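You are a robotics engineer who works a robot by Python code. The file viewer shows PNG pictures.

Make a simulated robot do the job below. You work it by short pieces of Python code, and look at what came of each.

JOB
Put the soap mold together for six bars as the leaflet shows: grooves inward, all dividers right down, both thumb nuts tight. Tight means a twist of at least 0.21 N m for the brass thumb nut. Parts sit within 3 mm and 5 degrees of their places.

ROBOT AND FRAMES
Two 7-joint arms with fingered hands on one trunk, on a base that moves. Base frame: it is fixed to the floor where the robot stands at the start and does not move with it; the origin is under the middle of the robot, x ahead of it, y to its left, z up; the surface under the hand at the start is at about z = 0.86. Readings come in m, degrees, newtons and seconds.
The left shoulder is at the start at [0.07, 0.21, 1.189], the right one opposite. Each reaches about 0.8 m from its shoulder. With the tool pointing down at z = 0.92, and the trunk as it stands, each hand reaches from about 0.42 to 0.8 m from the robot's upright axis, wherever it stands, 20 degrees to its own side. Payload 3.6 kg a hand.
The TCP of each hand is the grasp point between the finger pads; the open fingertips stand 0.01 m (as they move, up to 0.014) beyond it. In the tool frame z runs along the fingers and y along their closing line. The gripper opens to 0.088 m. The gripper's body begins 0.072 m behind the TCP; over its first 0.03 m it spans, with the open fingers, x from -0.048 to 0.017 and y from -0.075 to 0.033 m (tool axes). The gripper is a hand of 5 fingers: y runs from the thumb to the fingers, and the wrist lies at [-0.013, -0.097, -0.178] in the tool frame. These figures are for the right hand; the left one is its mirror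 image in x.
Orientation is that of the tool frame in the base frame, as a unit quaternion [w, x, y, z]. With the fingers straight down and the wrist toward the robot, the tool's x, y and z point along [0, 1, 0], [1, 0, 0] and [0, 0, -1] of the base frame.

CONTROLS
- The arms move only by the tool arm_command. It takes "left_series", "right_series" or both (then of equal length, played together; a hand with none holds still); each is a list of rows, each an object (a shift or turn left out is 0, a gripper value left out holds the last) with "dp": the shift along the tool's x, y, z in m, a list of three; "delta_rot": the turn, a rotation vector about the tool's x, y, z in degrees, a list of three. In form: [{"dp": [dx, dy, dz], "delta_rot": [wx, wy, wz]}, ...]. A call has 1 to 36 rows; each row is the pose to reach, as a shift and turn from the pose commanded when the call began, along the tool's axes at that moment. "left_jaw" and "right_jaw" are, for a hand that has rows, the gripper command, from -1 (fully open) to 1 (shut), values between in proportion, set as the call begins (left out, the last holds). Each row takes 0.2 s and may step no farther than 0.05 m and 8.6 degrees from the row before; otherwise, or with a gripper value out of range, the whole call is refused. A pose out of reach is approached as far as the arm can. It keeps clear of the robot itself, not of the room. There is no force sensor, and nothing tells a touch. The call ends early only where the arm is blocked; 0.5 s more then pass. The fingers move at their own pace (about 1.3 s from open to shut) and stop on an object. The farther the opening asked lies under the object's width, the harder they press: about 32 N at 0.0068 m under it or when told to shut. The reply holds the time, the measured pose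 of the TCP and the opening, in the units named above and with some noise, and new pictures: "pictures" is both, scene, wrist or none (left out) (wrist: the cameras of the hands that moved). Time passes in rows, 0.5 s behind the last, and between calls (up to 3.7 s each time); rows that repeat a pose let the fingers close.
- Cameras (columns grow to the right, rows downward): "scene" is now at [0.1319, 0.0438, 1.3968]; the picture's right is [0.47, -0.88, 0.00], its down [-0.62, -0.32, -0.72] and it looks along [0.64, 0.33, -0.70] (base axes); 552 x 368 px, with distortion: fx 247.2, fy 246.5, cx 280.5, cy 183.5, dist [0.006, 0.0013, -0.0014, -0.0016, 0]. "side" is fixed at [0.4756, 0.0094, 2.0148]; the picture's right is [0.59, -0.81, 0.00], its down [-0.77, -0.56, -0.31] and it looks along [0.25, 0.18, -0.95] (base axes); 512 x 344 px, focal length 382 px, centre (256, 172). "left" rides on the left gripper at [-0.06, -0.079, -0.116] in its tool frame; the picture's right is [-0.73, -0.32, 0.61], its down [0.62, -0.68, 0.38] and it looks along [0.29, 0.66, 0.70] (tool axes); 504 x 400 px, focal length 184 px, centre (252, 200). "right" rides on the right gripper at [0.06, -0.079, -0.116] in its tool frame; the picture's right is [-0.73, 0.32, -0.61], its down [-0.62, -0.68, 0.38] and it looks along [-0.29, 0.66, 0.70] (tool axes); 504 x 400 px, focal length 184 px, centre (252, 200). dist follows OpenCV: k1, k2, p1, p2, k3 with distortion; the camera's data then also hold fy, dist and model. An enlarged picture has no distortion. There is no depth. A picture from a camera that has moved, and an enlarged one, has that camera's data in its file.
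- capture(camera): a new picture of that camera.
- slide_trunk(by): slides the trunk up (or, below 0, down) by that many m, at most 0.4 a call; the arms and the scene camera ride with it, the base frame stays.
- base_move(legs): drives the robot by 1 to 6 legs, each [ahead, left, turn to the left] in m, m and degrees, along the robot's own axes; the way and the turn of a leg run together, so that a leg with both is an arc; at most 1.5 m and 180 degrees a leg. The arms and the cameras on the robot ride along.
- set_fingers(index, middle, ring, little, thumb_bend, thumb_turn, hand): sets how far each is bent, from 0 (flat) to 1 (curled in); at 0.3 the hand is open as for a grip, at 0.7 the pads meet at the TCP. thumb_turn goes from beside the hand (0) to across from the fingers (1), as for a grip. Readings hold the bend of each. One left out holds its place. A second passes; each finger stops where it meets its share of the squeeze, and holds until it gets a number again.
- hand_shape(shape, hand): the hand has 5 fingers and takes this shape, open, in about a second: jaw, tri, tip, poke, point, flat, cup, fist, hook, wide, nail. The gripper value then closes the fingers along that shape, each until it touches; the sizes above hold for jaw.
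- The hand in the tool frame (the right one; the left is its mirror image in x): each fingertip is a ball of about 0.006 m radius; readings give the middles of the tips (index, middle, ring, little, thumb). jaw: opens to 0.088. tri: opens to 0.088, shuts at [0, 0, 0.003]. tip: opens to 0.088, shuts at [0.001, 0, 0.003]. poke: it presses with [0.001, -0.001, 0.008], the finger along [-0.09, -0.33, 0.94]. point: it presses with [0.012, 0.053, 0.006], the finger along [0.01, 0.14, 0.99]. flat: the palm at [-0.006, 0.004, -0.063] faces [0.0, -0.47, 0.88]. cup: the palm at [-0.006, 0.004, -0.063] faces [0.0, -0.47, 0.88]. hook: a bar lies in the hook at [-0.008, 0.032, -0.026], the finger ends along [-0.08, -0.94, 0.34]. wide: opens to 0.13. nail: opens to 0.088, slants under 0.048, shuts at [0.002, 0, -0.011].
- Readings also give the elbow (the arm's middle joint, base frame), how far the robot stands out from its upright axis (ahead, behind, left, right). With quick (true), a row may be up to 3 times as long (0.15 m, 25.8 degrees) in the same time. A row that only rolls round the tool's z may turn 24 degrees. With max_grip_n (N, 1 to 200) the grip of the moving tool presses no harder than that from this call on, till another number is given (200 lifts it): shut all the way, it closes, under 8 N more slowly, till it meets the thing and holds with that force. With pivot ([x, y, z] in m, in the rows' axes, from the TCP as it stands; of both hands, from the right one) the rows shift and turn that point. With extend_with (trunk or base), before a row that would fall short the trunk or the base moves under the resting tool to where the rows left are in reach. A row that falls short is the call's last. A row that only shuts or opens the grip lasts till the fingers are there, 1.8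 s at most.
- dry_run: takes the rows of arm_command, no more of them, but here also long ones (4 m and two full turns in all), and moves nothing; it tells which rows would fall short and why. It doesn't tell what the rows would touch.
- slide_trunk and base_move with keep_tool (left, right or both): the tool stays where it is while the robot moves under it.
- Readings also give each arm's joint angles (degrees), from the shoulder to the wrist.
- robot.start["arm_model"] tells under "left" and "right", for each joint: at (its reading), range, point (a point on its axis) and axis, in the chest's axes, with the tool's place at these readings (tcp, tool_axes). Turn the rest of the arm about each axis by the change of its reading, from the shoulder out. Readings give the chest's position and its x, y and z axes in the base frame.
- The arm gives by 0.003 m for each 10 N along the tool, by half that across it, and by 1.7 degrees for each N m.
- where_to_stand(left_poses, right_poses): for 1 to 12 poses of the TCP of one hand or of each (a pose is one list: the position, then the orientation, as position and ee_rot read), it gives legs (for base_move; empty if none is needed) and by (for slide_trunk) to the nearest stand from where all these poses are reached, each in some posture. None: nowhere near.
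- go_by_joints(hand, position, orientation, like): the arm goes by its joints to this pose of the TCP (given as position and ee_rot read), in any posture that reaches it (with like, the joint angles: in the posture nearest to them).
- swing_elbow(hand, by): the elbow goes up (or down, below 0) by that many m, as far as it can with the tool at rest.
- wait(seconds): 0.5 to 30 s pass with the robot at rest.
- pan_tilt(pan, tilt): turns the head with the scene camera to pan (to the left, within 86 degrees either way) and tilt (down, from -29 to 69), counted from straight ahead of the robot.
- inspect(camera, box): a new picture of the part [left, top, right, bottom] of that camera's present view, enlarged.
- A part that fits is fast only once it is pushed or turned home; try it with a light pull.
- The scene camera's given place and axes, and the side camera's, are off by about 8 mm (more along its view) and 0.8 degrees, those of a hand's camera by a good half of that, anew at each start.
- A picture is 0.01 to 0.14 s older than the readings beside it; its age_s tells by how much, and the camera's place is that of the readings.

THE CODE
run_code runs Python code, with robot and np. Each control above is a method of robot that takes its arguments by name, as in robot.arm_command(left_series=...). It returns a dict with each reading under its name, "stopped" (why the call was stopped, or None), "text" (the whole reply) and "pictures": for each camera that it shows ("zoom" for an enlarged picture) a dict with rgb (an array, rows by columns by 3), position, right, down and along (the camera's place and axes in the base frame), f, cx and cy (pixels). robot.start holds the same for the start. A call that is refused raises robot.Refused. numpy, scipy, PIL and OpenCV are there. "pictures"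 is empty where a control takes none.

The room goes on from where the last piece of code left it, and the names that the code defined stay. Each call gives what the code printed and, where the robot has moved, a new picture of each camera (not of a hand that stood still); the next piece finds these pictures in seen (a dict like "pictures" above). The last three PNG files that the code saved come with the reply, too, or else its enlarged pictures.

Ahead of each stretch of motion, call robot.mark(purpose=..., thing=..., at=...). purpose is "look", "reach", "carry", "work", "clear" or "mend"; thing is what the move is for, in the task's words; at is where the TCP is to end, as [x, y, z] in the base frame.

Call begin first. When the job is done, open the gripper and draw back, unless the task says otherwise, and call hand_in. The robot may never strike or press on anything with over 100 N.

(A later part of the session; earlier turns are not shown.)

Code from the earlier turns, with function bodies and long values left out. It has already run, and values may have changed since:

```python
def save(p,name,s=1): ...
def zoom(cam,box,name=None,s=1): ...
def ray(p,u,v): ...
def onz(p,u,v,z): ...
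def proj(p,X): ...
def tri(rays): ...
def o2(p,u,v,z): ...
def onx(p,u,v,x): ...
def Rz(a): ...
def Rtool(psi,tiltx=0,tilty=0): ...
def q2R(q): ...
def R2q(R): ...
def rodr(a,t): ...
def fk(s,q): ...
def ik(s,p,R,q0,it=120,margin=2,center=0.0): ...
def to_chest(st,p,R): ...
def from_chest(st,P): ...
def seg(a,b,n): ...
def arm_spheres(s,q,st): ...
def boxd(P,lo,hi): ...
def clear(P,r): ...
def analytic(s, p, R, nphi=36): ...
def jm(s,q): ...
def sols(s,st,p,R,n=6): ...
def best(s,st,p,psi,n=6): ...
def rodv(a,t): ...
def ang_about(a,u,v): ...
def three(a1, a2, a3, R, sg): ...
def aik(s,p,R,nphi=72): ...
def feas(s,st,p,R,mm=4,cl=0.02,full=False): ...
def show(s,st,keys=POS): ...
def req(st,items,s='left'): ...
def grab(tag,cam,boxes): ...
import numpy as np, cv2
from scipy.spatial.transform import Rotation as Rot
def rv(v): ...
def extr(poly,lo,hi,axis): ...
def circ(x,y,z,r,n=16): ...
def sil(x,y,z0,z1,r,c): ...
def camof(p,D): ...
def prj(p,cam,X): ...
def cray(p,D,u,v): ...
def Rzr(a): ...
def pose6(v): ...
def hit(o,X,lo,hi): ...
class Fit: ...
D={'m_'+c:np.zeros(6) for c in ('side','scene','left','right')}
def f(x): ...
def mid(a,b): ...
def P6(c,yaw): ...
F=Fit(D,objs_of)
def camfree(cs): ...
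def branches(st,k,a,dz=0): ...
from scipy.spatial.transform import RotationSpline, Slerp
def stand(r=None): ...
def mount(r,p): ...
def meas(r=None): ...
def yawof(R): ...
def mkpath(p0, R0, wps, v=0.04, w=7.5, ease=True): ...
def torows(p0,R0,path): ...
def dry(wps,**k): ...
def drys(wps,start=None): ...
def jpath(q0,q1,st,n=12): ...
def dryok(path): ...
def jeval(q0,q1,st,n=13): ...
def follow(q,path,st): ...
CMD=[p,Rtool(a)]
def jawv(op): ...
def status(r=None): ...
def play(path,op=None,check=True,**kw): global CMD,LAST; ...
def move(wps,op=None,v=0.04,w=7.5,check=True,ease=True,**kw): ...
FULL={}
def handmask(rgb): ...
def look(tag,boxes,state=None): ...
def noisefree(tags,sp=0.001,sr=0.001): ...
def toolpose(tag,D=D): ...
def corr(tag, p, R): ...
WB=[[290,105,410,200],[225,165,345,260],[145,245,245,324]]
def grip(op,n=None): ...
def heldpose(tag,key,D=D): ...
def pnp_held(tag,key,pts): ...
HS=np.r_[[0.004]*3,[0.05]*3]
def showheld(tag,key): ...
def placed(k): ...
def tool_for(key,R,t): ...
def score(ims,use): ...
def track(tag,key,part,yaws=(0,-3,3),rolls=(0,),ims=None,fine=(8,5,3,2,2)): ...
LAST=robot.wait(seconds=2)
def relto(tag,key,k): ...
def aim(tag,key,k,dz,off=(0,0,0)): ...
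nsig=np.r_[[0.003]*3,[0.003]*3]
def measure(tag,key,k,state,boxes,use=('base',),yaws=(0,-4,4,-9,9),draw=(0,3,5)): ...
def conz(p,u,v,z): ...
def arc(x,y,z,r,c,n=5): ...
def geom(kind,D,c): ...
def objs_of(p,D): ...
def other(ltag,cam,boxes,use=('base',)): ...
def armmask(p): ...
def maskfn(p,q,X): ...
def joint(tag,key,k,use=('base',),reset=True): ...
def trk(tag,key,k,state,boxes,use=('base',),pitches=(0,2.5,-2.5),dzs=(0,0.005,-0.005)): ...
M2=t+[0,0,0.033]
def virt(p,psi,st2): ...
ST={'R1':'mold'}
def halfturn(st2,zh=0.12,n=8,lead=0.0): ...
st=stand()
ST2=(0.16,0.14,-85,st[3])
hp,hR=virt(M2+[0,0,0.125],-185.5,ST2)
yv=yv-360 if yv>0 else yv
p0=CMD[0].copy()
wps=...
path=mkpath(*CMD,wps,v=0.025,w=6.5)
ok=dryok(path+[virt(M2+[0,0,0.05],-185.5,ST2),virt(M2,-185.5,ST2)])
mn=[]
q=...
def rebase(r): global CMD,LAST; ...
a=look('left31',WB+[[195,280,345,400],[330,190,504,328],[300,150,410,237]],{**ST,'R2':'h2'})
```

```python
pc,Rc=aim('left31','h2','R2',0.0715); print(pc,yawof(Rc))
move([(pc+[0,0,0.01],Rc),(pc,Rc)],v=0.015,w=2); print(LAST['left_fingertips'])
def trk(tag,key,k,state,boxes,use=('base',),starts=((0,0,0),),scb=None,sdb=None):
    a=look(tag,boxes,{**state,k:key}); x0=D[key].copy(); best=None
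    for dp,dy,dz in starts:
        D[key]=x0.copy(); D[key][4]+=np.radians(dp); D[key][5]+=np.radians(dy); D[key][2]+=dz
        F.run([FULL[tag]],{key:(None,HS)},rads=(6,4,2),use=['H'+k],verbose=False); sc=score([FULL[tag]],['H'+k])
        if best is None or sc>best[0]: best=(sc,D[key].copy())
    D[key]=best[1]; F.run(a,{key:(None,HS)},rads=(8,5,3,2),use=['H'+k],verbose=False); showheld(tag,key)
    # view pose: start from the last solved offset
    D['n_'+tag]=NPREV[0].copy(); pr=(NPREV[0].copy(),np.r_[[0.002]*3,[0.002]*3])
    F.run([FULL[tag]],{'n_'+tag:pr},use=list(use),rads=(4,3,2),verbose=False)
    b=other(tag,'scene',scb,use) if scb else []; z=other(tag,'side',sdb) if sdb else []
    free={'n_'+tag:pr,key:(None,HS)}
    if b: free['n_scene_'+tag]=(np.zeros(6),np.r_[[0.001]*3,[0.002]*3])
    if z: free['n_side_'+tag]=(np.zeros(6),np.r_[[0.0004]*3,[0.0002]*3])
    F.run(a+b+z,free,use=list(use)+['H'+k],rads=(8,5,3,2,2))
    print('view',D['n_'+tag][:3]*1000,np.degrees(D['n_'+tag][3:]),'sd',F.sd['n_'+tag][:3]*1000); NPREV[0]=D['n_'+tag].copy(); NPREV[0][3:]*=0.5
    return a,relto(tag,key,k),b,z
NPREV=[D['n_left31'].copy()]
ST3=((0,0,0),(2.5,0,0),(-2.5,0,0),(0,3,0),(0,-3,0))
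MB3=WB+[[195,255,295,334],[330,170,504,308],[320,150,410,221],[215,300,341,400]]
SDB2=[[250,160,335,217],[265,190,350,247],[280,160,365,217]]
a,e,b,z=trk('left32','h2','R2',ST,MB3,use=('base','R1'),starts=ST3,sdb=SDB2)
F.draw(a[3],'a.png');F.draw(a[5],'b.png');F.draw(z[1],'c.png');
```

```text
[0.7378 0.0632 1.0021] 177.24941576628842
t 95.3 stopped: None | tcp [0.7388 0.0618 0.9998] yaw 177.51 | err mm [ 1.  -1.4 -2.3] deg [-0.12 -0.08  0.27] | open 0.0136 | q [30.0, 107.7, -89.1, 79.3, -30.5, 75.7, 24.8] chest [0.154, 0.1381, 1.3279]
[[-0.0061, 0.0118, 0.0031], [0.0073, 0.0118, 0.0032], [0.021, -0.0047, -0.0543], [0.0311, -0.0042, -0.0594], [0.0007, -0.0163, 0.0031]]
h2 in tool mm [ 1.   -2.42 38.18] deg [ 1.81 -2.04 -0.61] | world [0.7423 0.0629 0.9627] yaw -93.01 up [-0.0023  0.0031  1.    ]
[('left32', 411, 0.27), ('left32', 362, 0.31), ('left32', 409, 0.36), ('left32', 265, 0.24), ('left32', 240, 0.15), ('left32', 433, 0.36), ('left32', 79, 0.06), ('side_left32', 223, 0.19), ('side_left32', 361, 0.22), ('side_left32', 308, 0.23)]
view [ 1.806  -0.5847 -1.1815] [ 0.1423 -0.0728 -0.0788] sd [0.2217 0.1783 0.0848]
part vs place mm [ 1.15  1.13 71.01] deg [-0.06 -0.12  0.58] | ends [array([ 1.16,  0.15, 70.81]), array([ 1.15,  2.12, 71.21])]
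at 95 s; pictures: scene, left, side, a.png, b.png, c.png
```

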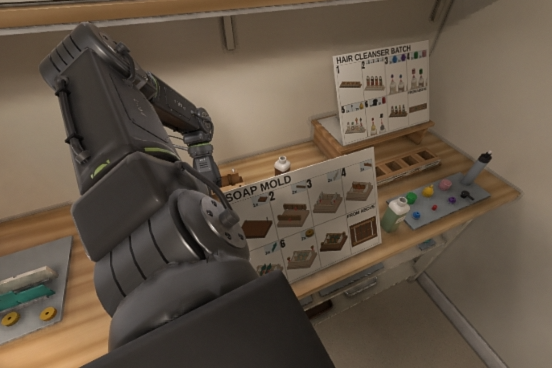

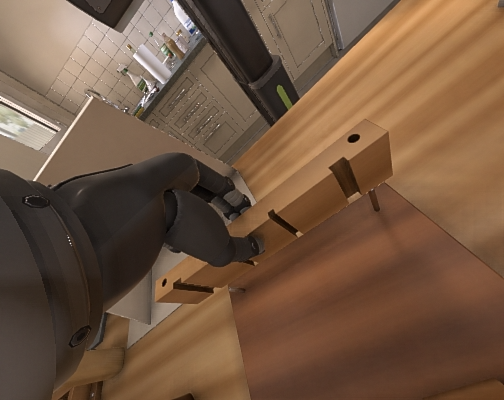

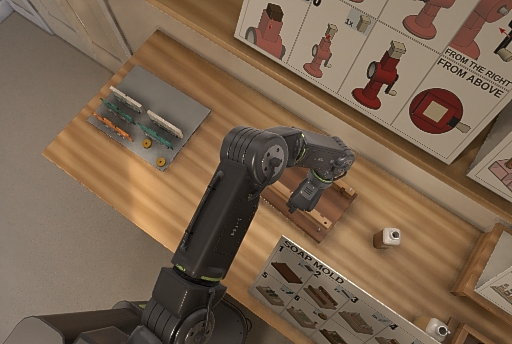

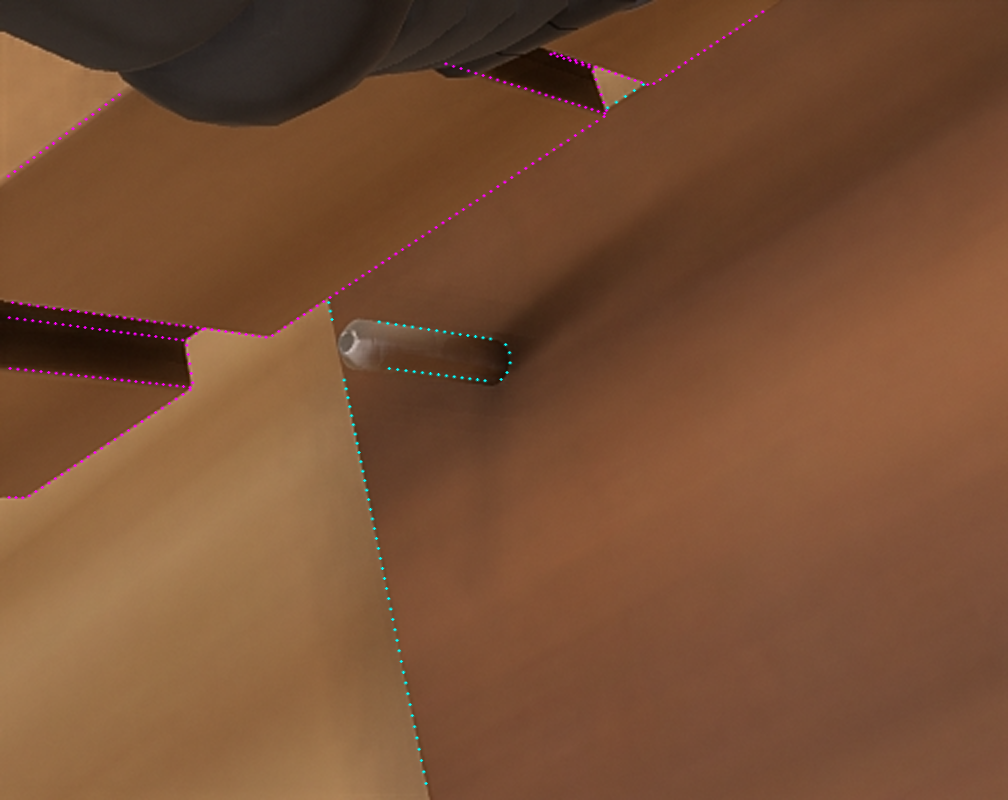

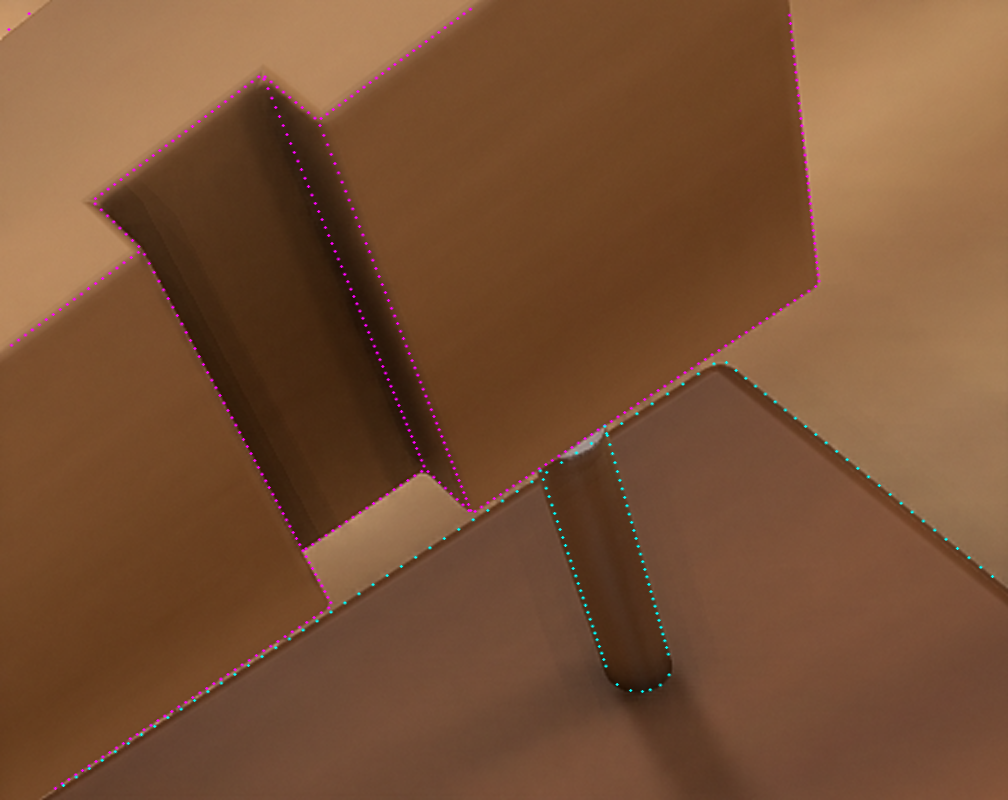

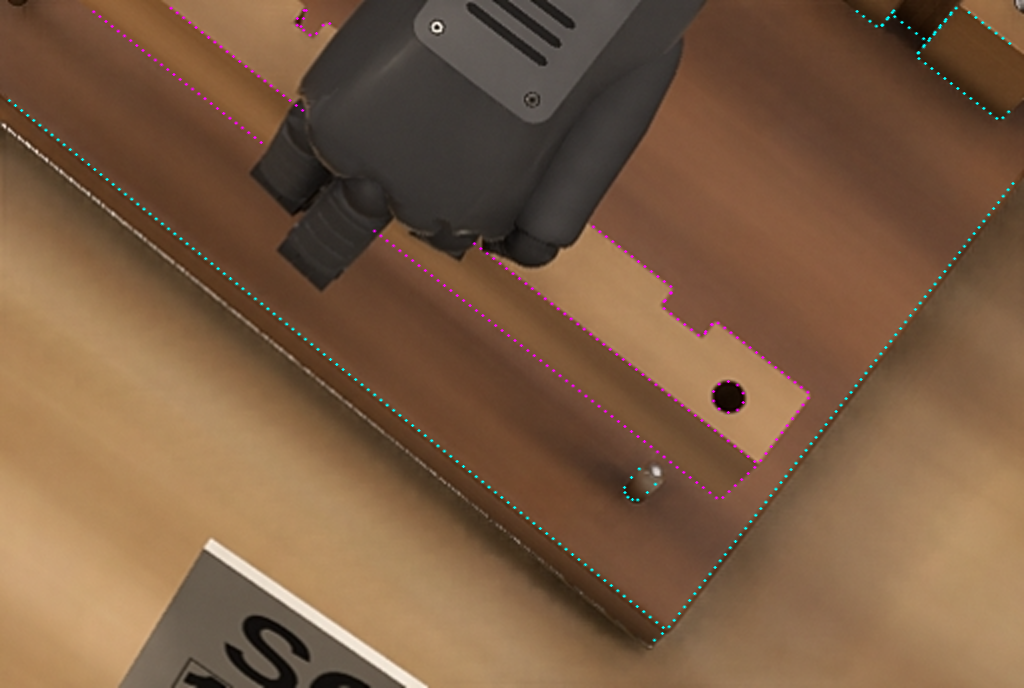

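```python
def trim(tag,key,k,dz,gain=0.75,off=(0,0,0)):
    pc,Rc=aim(tag,key,k,dz,off); pc[:2]=CMD[0][:2]+gain*(pc[:2]-CMD[0][:2]); return pc,Slerp([0,1],Rot.from_matrix([CMD[1],Rc]))(min(1,gain+0.15)).as_matrix()
pc,Rc=trim('left32','h2','R2',0.070)
play([(pc-[0,0,d],Rc) for d in (0,0.002,0.005,0.009,0.014)]); print(LAST['left_fingertips'])
a,e,b,z=trk('left33','h2','R2',ST,MB3,use=('base','R1'),starts=ST3,sdb=SDB2)
F.draw(a[5],'b.png');
```

```text
t 96.8 stopped: None | tcp [0.7381 0.0635 0.9882] yaw 177.19 | err mm [ 1.2 -0.6  1.1] deg [ 0.34 -0.11  0.45] | open 0.0136 | q [29.5, 105.9, -89.9, 78.3, -30.6, 74.5, 24.2] chest [0.1525, 0.138, 1.3286]
[[-0.0061, 0.0118, 0.0031], [0.0073, 0.0118, 0.0032], [0.021, -0.0047, -0.0543], [0.0311, -0.0042, -0.0594], [0.0001, -0.0158, 0.0031]]
h2 in tool mm [-0.63 -2.38 37.97] deg [ 1.8   1.21 -0.61] | world [0.7407 0.0653 0.9503] yaw -93.57 up [-0.0069 -0.0632  0.998 ]
[('left33', 416, 0.26), ('left33', 320, 0.24), ('left33', 381, 0.37), ('left33', 248, 0.23), ('left33', 204, 0.12), ('left33', 388, 0.32), ('left33', 76, 0.07), ('side_left33', 207, 0.19), ('side_left33', 375, 0.2), ('side_left33', 303, 0.22)]
view [ 2.258  -0.3317 -0.786 ] [ 0.0651 -0.0645 -0.0664] sd [0.2302 0.1824 0.0871]
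part vs place mm [-1.08 -0.33 57.86] deg [0.05 3.66 0.05] | ends [array([-0.88, -0.42, 64.11]), array([-1.28, -0.24, 51.6 ])]
at 97 s; pictures: scene, left, side, b.png
```

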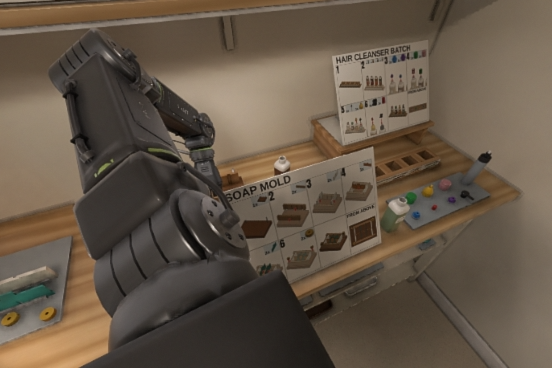

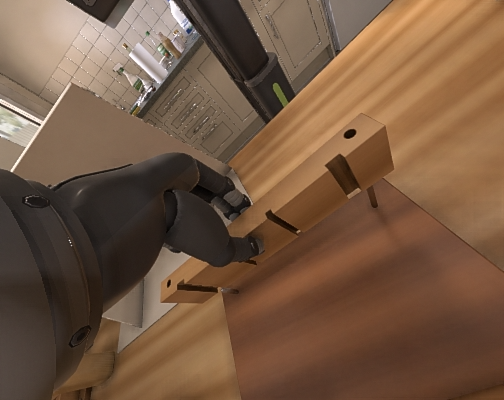

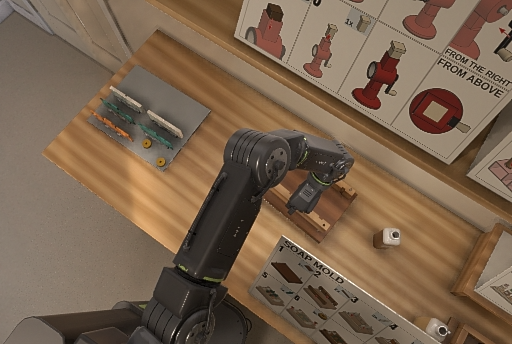

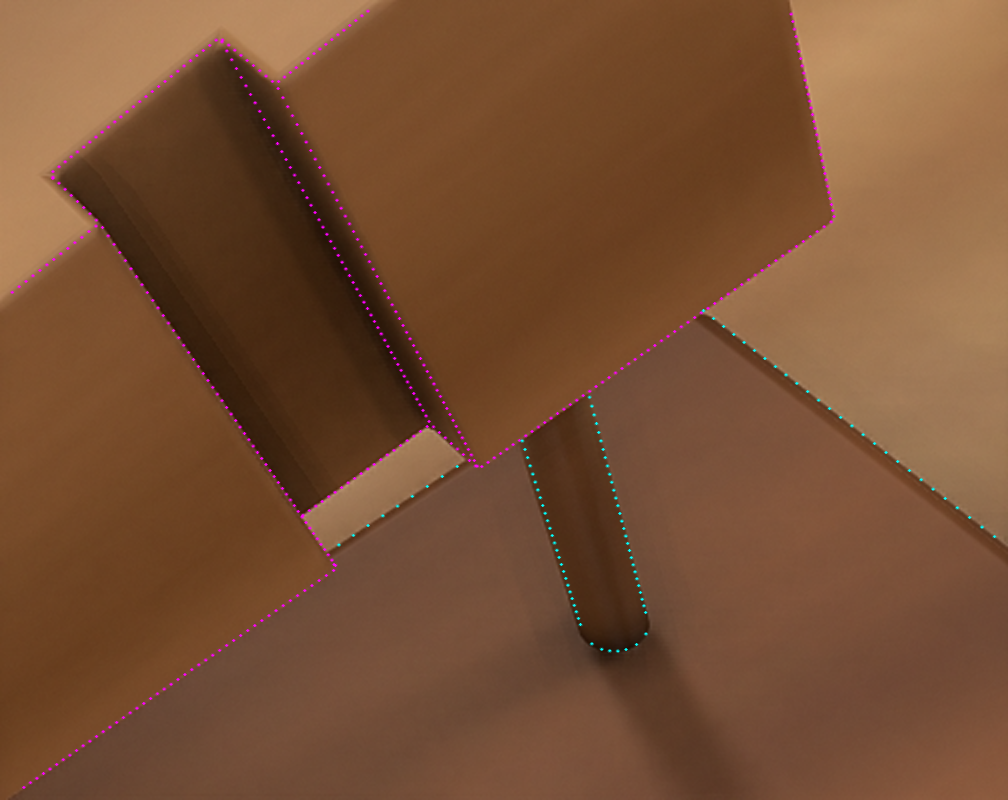

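```python
Rg,tg=placed('R2')
p1=CMD[0]+Rg@np.array([0.0008,0.0003,0]); R1_=CMD[1].copy()
pc,Rc=aim('left33','h2','R2',0.057); print((pc-CMD[0])*1000,Rot.from_matrix(Rc@CMD[1].T).as_rotvec(degrees=True))
pc=pc+Rg@np.array([-0.0002,0,0])
play([(p1,R1_),(p1,R1_)]+mkpath(p1,R1_,[(pc,Rc)],w=1.0,ease=False)); print(LAST['left_fingertips'])
a,e,b,z=trk('left34','h2','R2',ST,MB3,use=('base','R1'),starts=ST3,sdb=SDB2)
F.draw(a[5],'b.png');
```

```text
[ 0.4432  1.3278 -0.7866] [-3.6514  0.2764 -0.0506]
t 98.4 stopped: None | tcp [0.7387 0.0639 0.9875] yaw 176.57 | err mm [ 1.3 -1.7  1.2] deg [ 0.11  0.06 -0.01] | open 0.0135 | q [30.6, 106.7, -92.5, 78.4, -27.3, 73.4, 19.0] chest [0.1525, 0.1379, 1.3286]
[[-0.0061, 0.0118, 0.0031], [0.0073, 0.0118, 0.0032], [0.021, -0.0047, -0.0543], [0.0311, -0.0042, -0.0594], [0.0001, -0.0158, 0.0031]]
h2 in tool mm [-2.83 -2.43 37.66] deg [ 1.58  5.33 -0.36] | world [0.7406 0.065  0.9495] yaw -93.62 up [-0.001  -0.0672  0.9977]
[('left34', 454, 0.28), ('left34', 326, 0.28), ('left34', 356, 0.35), ('left34', 261, 0.2), ('left34', 198, 0.12), ('left34', 384, 0.31), ('left34', 77, 0.05), ('side_left34', 205, 0.15), ('side_left34', 368, 0.25), ('side_left34', 300, 0.2)]
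view [ 2.0292 -1.1465 -1.4092] [ 0.067  -0.0258 -0.0054] sd [0.2286 0.1814 0.0856]
part vs place mm [-1.32 -0.55 57.76] deg [-0.27  3.86 -0.06] | ends [array([-1.1 , -0.44, 64.36]), array([-1.54, -0.67, 51.16])]
at 98 s; pictures: scene, left, side, b.png
```

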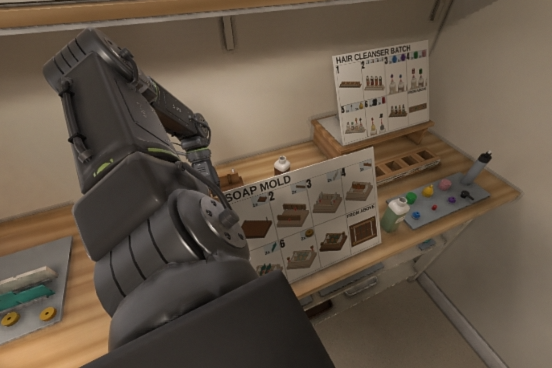

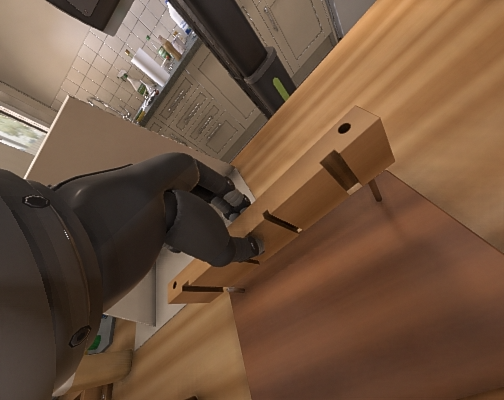

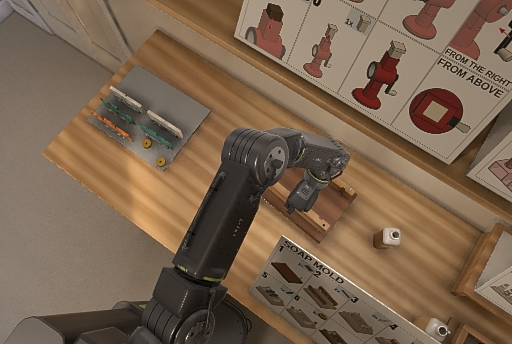

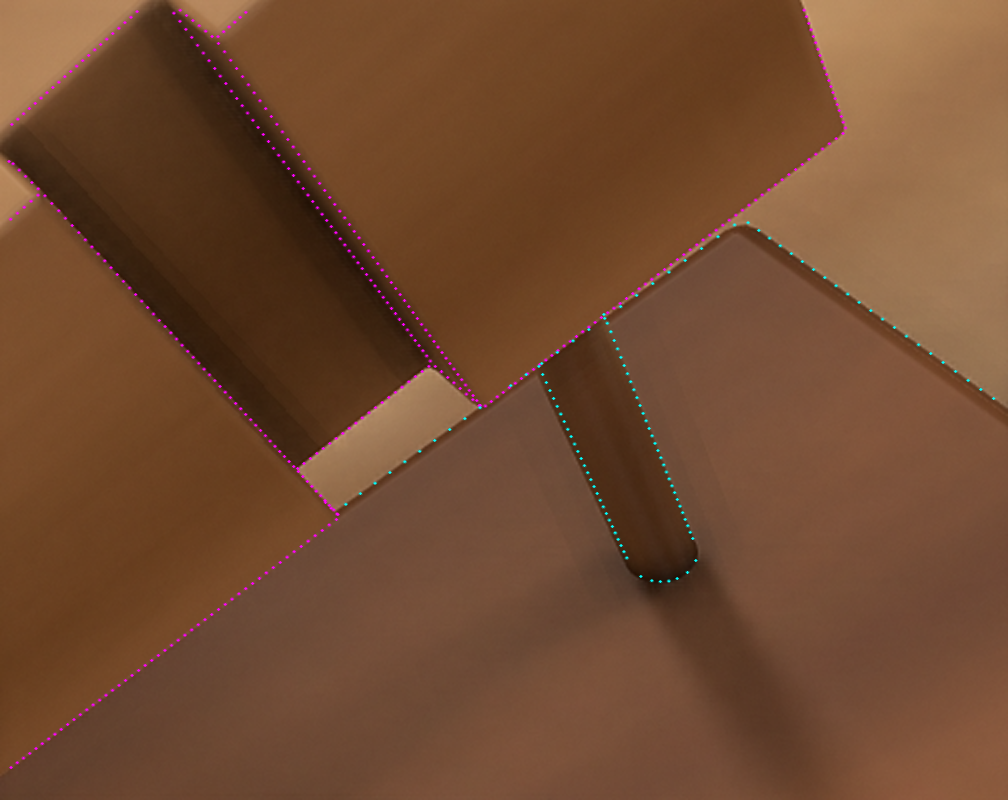

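```python
def aim2(tag,key,k,dz,off=(0,0,0),pitch=0.0):
    R,t=placed(k); p,Rt=tool_for(key,R@rv([0,np.radians(pitch),0]),t+[0,0,dz]+R@np.array(off)); return corr(tag,p,Rt)
CM={}
pc,Rc=aim2('left34','h2','R2',0.070,off=(0.0002,0,0),pitch=-1.2); print((pc-CMD[0])*1000,Rot.from_matrix(Rc@CMD[1].T).as_rotvec(degrees=True))
robot.mark(purpose='mend',thing='near long wall',at=list(map(float,pc)))
pu=CMD[0]+[0,0,0.008]
play([(pu,CMD[1])]+mkpath(pu,CMD[1],[(pc+[0,0,0.002],Rc)],w=2.5,ease=False)+[(pc,Rc),(pc,Rc)]); print(LAST['left_fingertips'])
a,e,b,z=trk('left35','h2','R2',ST,MB3,use=('base','R1'),starts=ST3,sdb=SDB2); print((toolpose('left35')[1]-CMD[0])*1000)
F.draw(a[5],'b.png');
```

```text
[ 0.4866  1.7881 12.254 ] [-5.0674  0.0495  0.0611]
t 99.7 stopped: None | tcp [0.7401 0.067  0.9986] yaw 176.75 | err mm [ 2.2 -0.4  0.1] deg [0.15 0.01 0.24] | open 0.0136 | q [32.4, 109.5, -95.0, 79.7, -23.5, 72.8, 13.4] chest [0.1529, 0.1388, 1.3281]
[[-0.0061, 0.0118, 0.0031], [0.0069, 0.0112, 0.0034], [0.021, -0.0047, -0.0543], [0.0311, -0.0042, -0.0594], [0.0003, -0.0155, 0.0032]]
h2 in tool mm [-1.21 -2.51 38.02] deg [1.59 1.46 0.23] | world [0.7424 0.0618 0.9599] yaw -92.82 up [0.0024 0.0881 0.9961]
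[('left35', 424, 0.25), ('left35', 352, 0.29), ('left35', 356, 0.25), ('left35', 352, 0.13), ('left35', 183, 0.11), ('left35', 357, 0.32), ('left35', 80, 0.04), ('side_left35', 291, 0.15), ('side_left35', 371, 0.22), ('side_left35', 346, 0.2)]
view [ 2.1642 -2.5964 -2.0341] [ 0.0313 -0.0667 -0.0605] sd [0.2192 0.1706 0.0815]
part vs place mm [ 0.53  0.88 68.67] deg [ 0.05 -5.05  0.82] | ends [array([ 0.92, -0.51, 60.05]), array([ 0.14,  2.27, 77.3 ])]
[3.4948 1.4832 0.053 ]
at 100 s; pictures: scene, left, side, b.png
```

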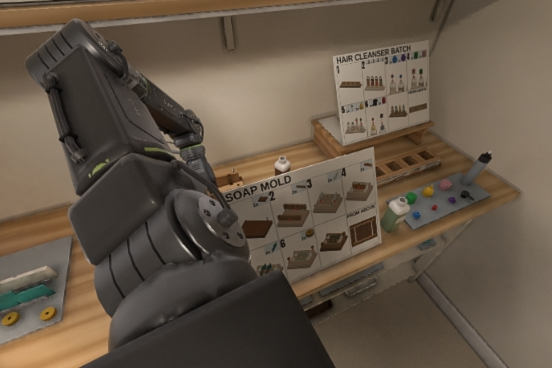

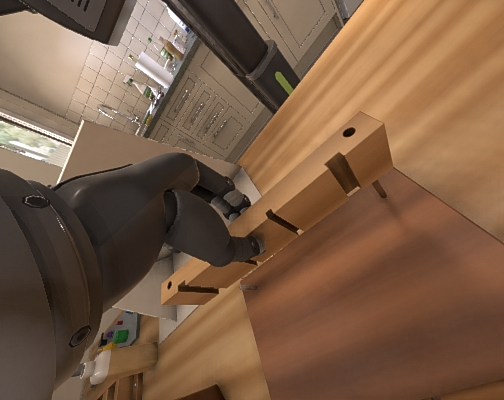

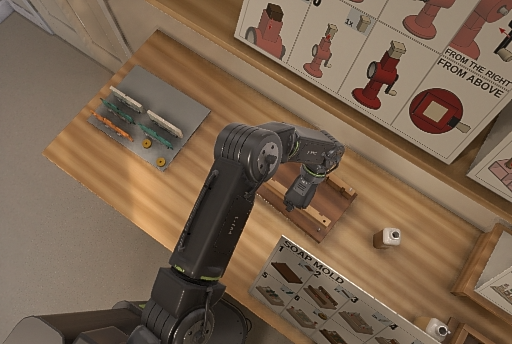

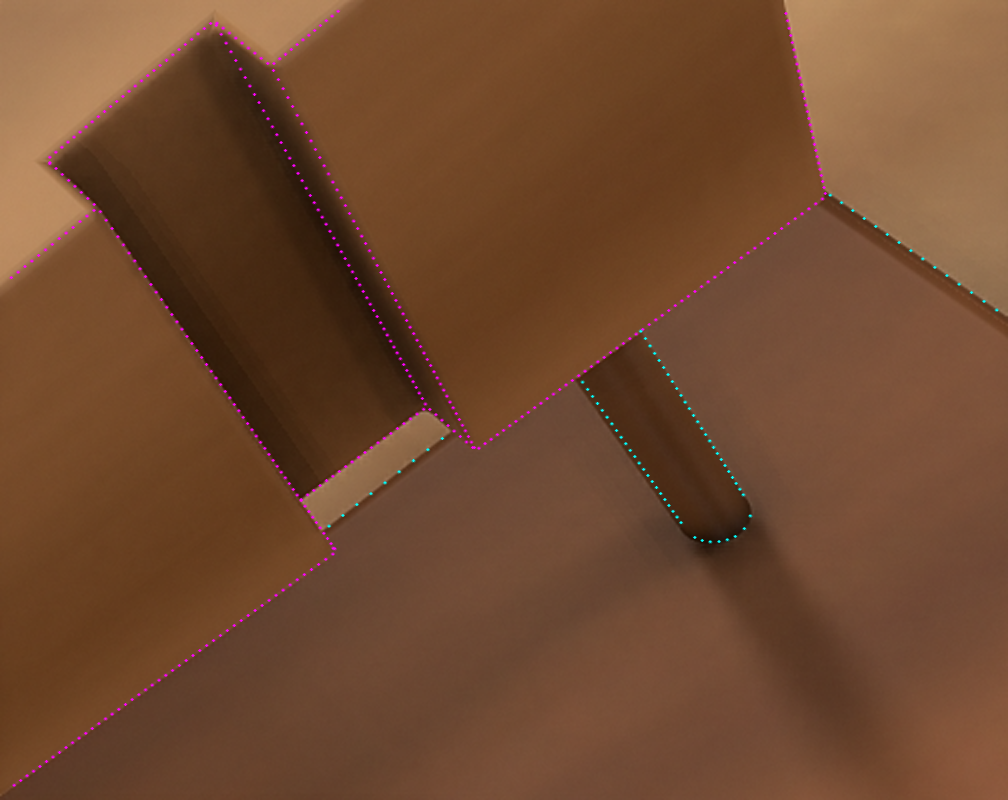

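```python
robot.mark(purpose='carry',thing='near long wall',at=list(map(float,M2)))
wp=[aim2('left35','h2','R2',dz,off=(0.0003,0,0),pitch=pt) for dz,pt in [(0.0645,-3.4),(0.060,-1.9),(0.055,-1.1),(0.049,-0.8),(0.042,-0.6),(0.037,-0.5),(0.035,-0.5)]]
play(wp); print(LAST['left_fingertips'])
a,e,b,z=trk('left36','h2','R2',ST,MB3,use=('base','R1'),starts=ST3,sdb=SDB2); print((toolpose('left36')[1]-CMD[0])*1000)
F.draw(a[3],'a.png');F.draw(z[1],'b.png');
```

```text
t 101.4 stopped: None | tcp [0.7364 0.0643 0.9648] yaw 176.00 | err mm [-0.5 -0.4 -0.2] deg [-0.03  0.06  0.2 ] | open 0.0138 | q [30.0, 103.7, -94.4, 76.4, -25.8, 71.2, 16.4] chest [0.1516, 0.138, 1.3285]
[[-0.0081, 0.0127, 0.0029], [0.0069, 0.0112, 0.0037], [0.021, -0.0047, -0.0543], [0.0311, -0.0042, -0.0594], [0.0003, -0.0155, 0.0032]]
h2 in tool mm [-1.78 -2.24 37.89] deg [ 1.37  2.29 -0.37] | world [0.7403 0.0653 0.9276] yaw -94.25 up [ 0.0017 -0.003   1.    ]
[('left36', 397, 0.3), ('left36', 320, 0.27), ('left36', 390, 0.37), ('left36', 286, 0.18), ('left36', 150, 0.27), ('left36', 333, 0.34), ('left36', 73, 0.08), ('side_left36', 172, 0.18), ('side_left36', 371, 0.28), ('side_left36', 268, 0.2)]
view [ 0.4614 -1.3866 -0.8741] [ 0.0943  0.0218 -0.2573] sd [0.2659 0.1933 0.0965]
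part vs place mm [-0.86 -1.92 36.38] deg [-0.26  0.39 -0.56] | ends [array([-0.85, -0.95, 37.05]), array([-0.86, -2.89, 35.72])]
[1.911  2.1179 1.309 ]
at 101 s; pictures: scene, left, side, a.png, b.png
```

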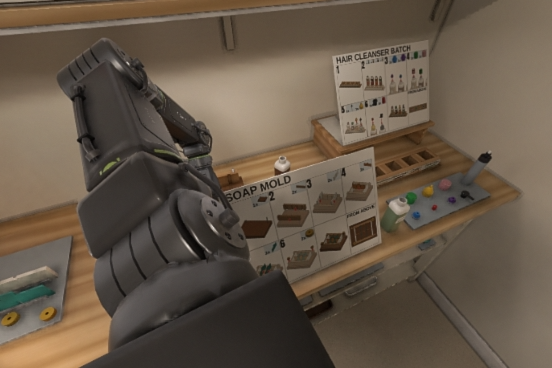

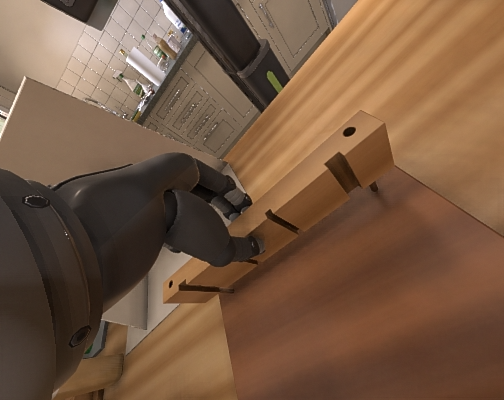

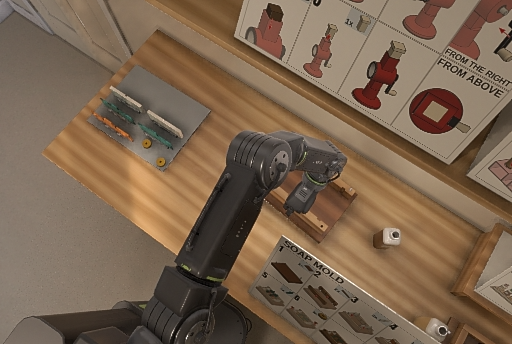

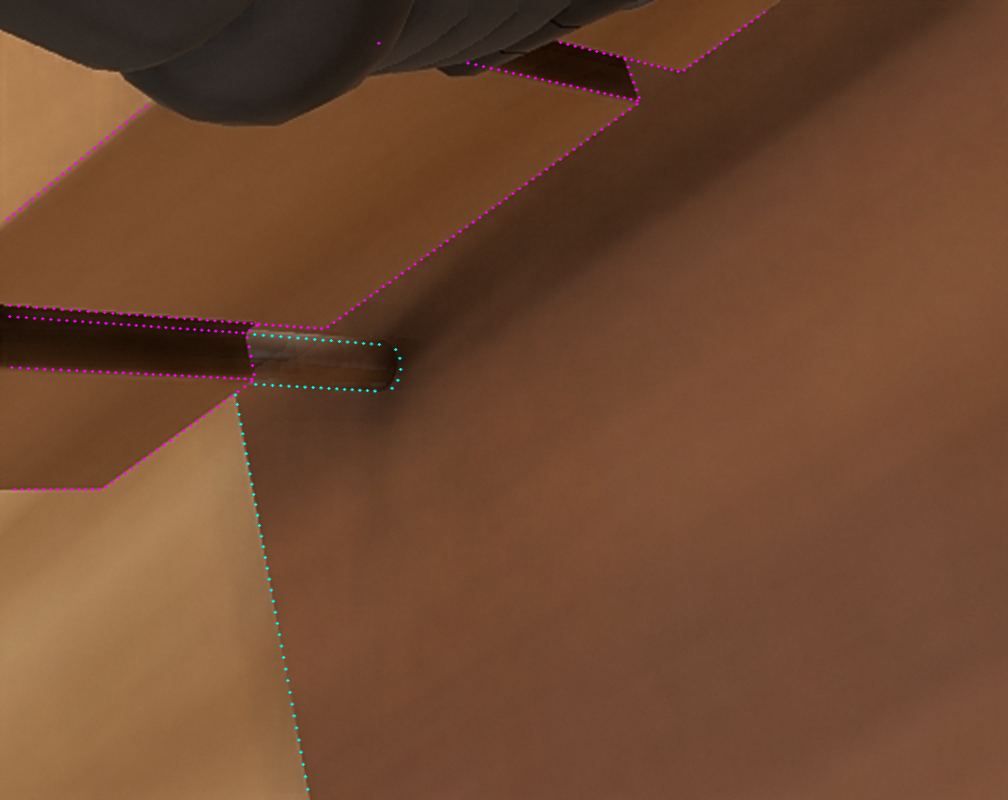

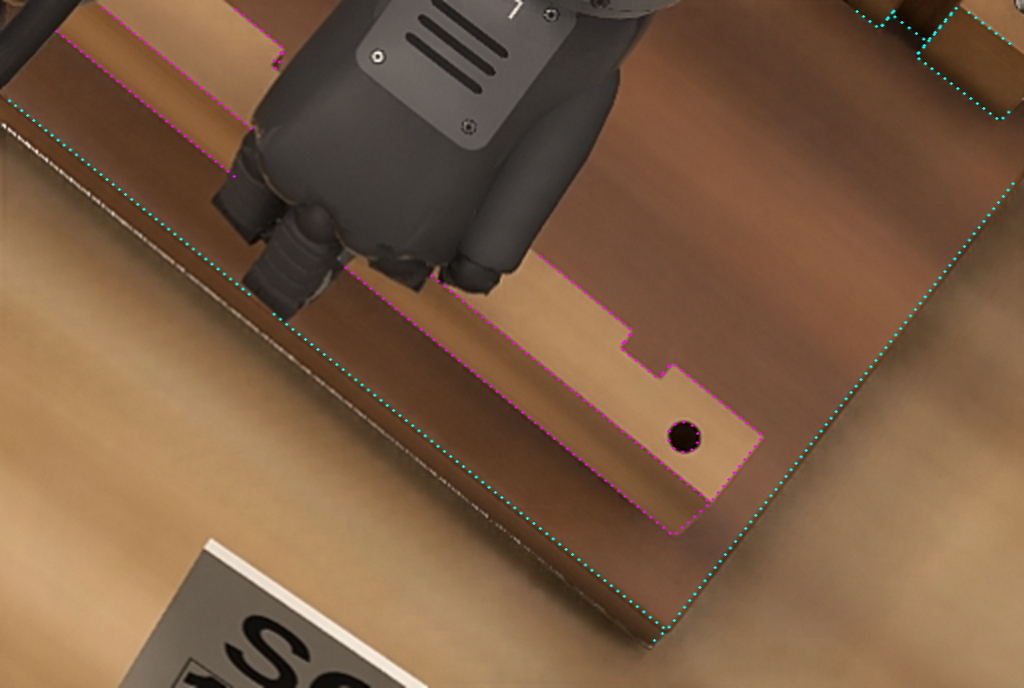

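```python
wp=[aim2('left36','h2','R2',dz,off=(0,dy,0),pitch=0) for dz,dy in [(0.034,-0.0010),(0.0315,-0.0006),(0.030,-0.0003),(0.0285,0),(0.027,0.0003),(0.0255,0.0005)]]
play(wp); print(LAST['left_fingertips'])
a,e,b,z=trk('left37','h2','R2',ST,MB3,use=('base','R1'),starts=ST3,sdb=SDB2); print((toolpose('left37')[1]-CMD[0])*1000)
F.draw(a[3],'a.png');
```

```text
t 102.9 stopped: None | tcp [0.7404 0.0642 0.9536] yaw 176.49 | err mm [ 1.3  0.3 -0.5] deg [ 0.21 -0.01  0.13] | open 0.0137 | q [29.8, 101.9, -95.3, 74.4, -24.8, 70.5, 15.7] chest [0.1528, 0.1381, 1.3275]
[[-0.0072, 0.0114, 0.0032], [0.0069, 0.0112, 0.0037], [0.021, -0.0047, -0.0543], [0.0311, -0.0042, -0.0594], [0.0003, -0.0155, 0.0032]]
h2 in tool mm [-0.82 -1.68 38.03] deg [ 0.84  0.6  -0.18] | world [0.7405 0.0618 0.9155] yaw -93.57 up [0.006  0.0308 0.9995]
[('left37', 381, 0.32), ('left37', 321, 0.26), ('left37', 391, 0.36), ('left37', 269, 0.15), ('left37', 135, 0.15), ('left37', 319, 0.37), ('left37', 57, 0.05), ('side_left37', 156, 0.14), ('side_left37', 372, 0.25), ('side_left37', 267, 0.17)]
view [ 2.2615 -1.2137 -2.9338] [ 0.097   0.0017 -0.1747] sd [0.2933 0.1994 0.0947]
part vs place mm [ 0.91  0.52 24.52] deg [-0.37 -1.63  0.07] | ends [array([ 0.95,  0.4 , 21.73]), array([ 0.87,  0.65, 27.3 ])]
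[2.381  2.1095 0.4173]
at 103 s; pictures: scene, left, side, a.png
```

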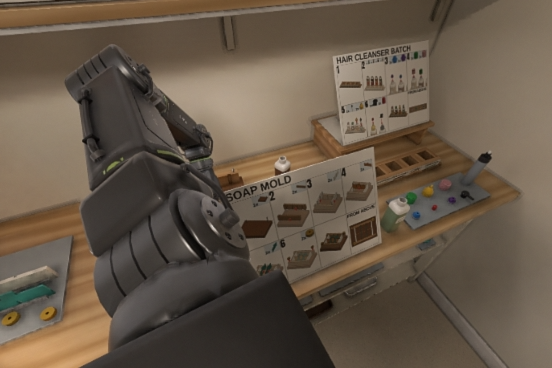

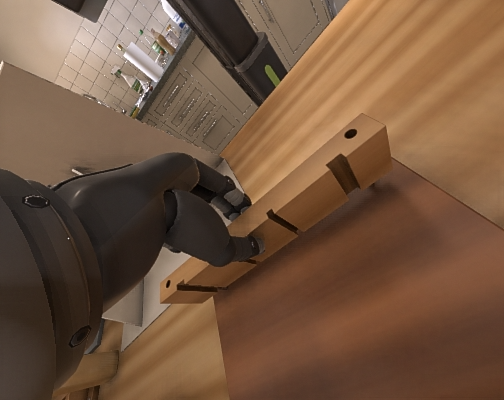

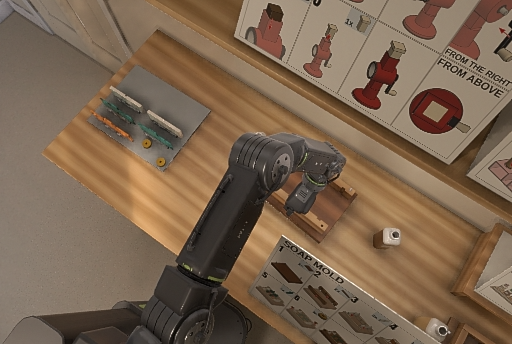

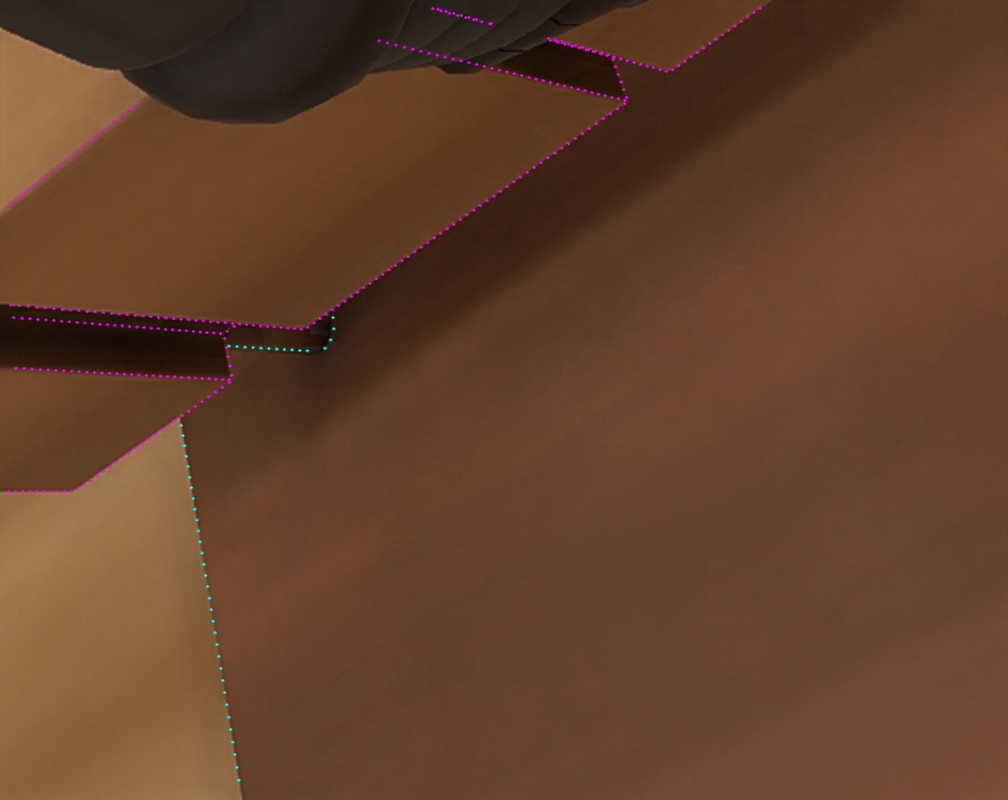

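```python
wp=[aim2('left37','h2','R2',dz,off=(0.0002,0.0001,0),pitch=pt) for dz,pt in [(0.023,-1.2),(0.020,-0.8),(0.015,-0.6),(0.009,-0.6),(0.003,-0.6),(-0.0005,-0.6),(-0.0015,-0.6)]]
play(wp); print(LAST['left_fingertips'])
a,e,b,z=trk('left38','h2','R2',ST,MB3,use=('base','R1'),starts=ST3,sdb=SDB2); print((toolpose('left38')[1]-CMD[0])*1000)
F.draw(a[0],'a.png');F.draw(z[1],'b.png');
```

```text
t 104.7 stopped: None | tcp [0.7383 0.0646 0.9305] yaw 176.50 | err mm [-0.1  0.6  2.4] deg [ 0.16 -0.09  0.2 ] | open 0.0138 | q [28.7, 97.7, -96.5, 70.9, -23.8, 69.2, 14.9] chest [0.1511, 0.1382, 1.327]
[[-0.0072, 0.0114, 0.0032], [0.0069, 0.0112, 0.0037], [0.021, -0.0047, -0.0543], [0.0311, -0.0042, -0.0594], [-0.0004, -0.0152, 0.0029]]
h2 in tool mm [-0.96 -1.78 37.38] deg [1.18 1.32 0.04] | world [0.7425 0.0636 0.8932] yaw -93.32 up [-0.0052 -0.0011  1.    ]
[('left38', 405, 0.29), ('left38', 327, 0.17), ('left38', 359, 0.45), ('left38', 226, 0.28), ('left38', 111, 0.08), ('left38', 307, 0.23), ('left38', 0, 0), ('side_left38', 133, 0.26), ('side_left38', 344, 0.25), ('side_left38', 249, 0.21)]
view [ 1.9702 -1.9544 -0.0784] [ 0.0709 -0.059  -0.0718] sd [0.2067 0.2211 0.1073]
part vs place mm [-0.07 -0.06  0.95] deg [0.17 0.12 0.29] | ends [array([-0.07, -0.56,  1.15]), array([-0.07,  0.45,  0.75])]
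[2.2416 2.2335 2.2311]
at 105 s; pictures: scene, left, side, a.png, b.png
```

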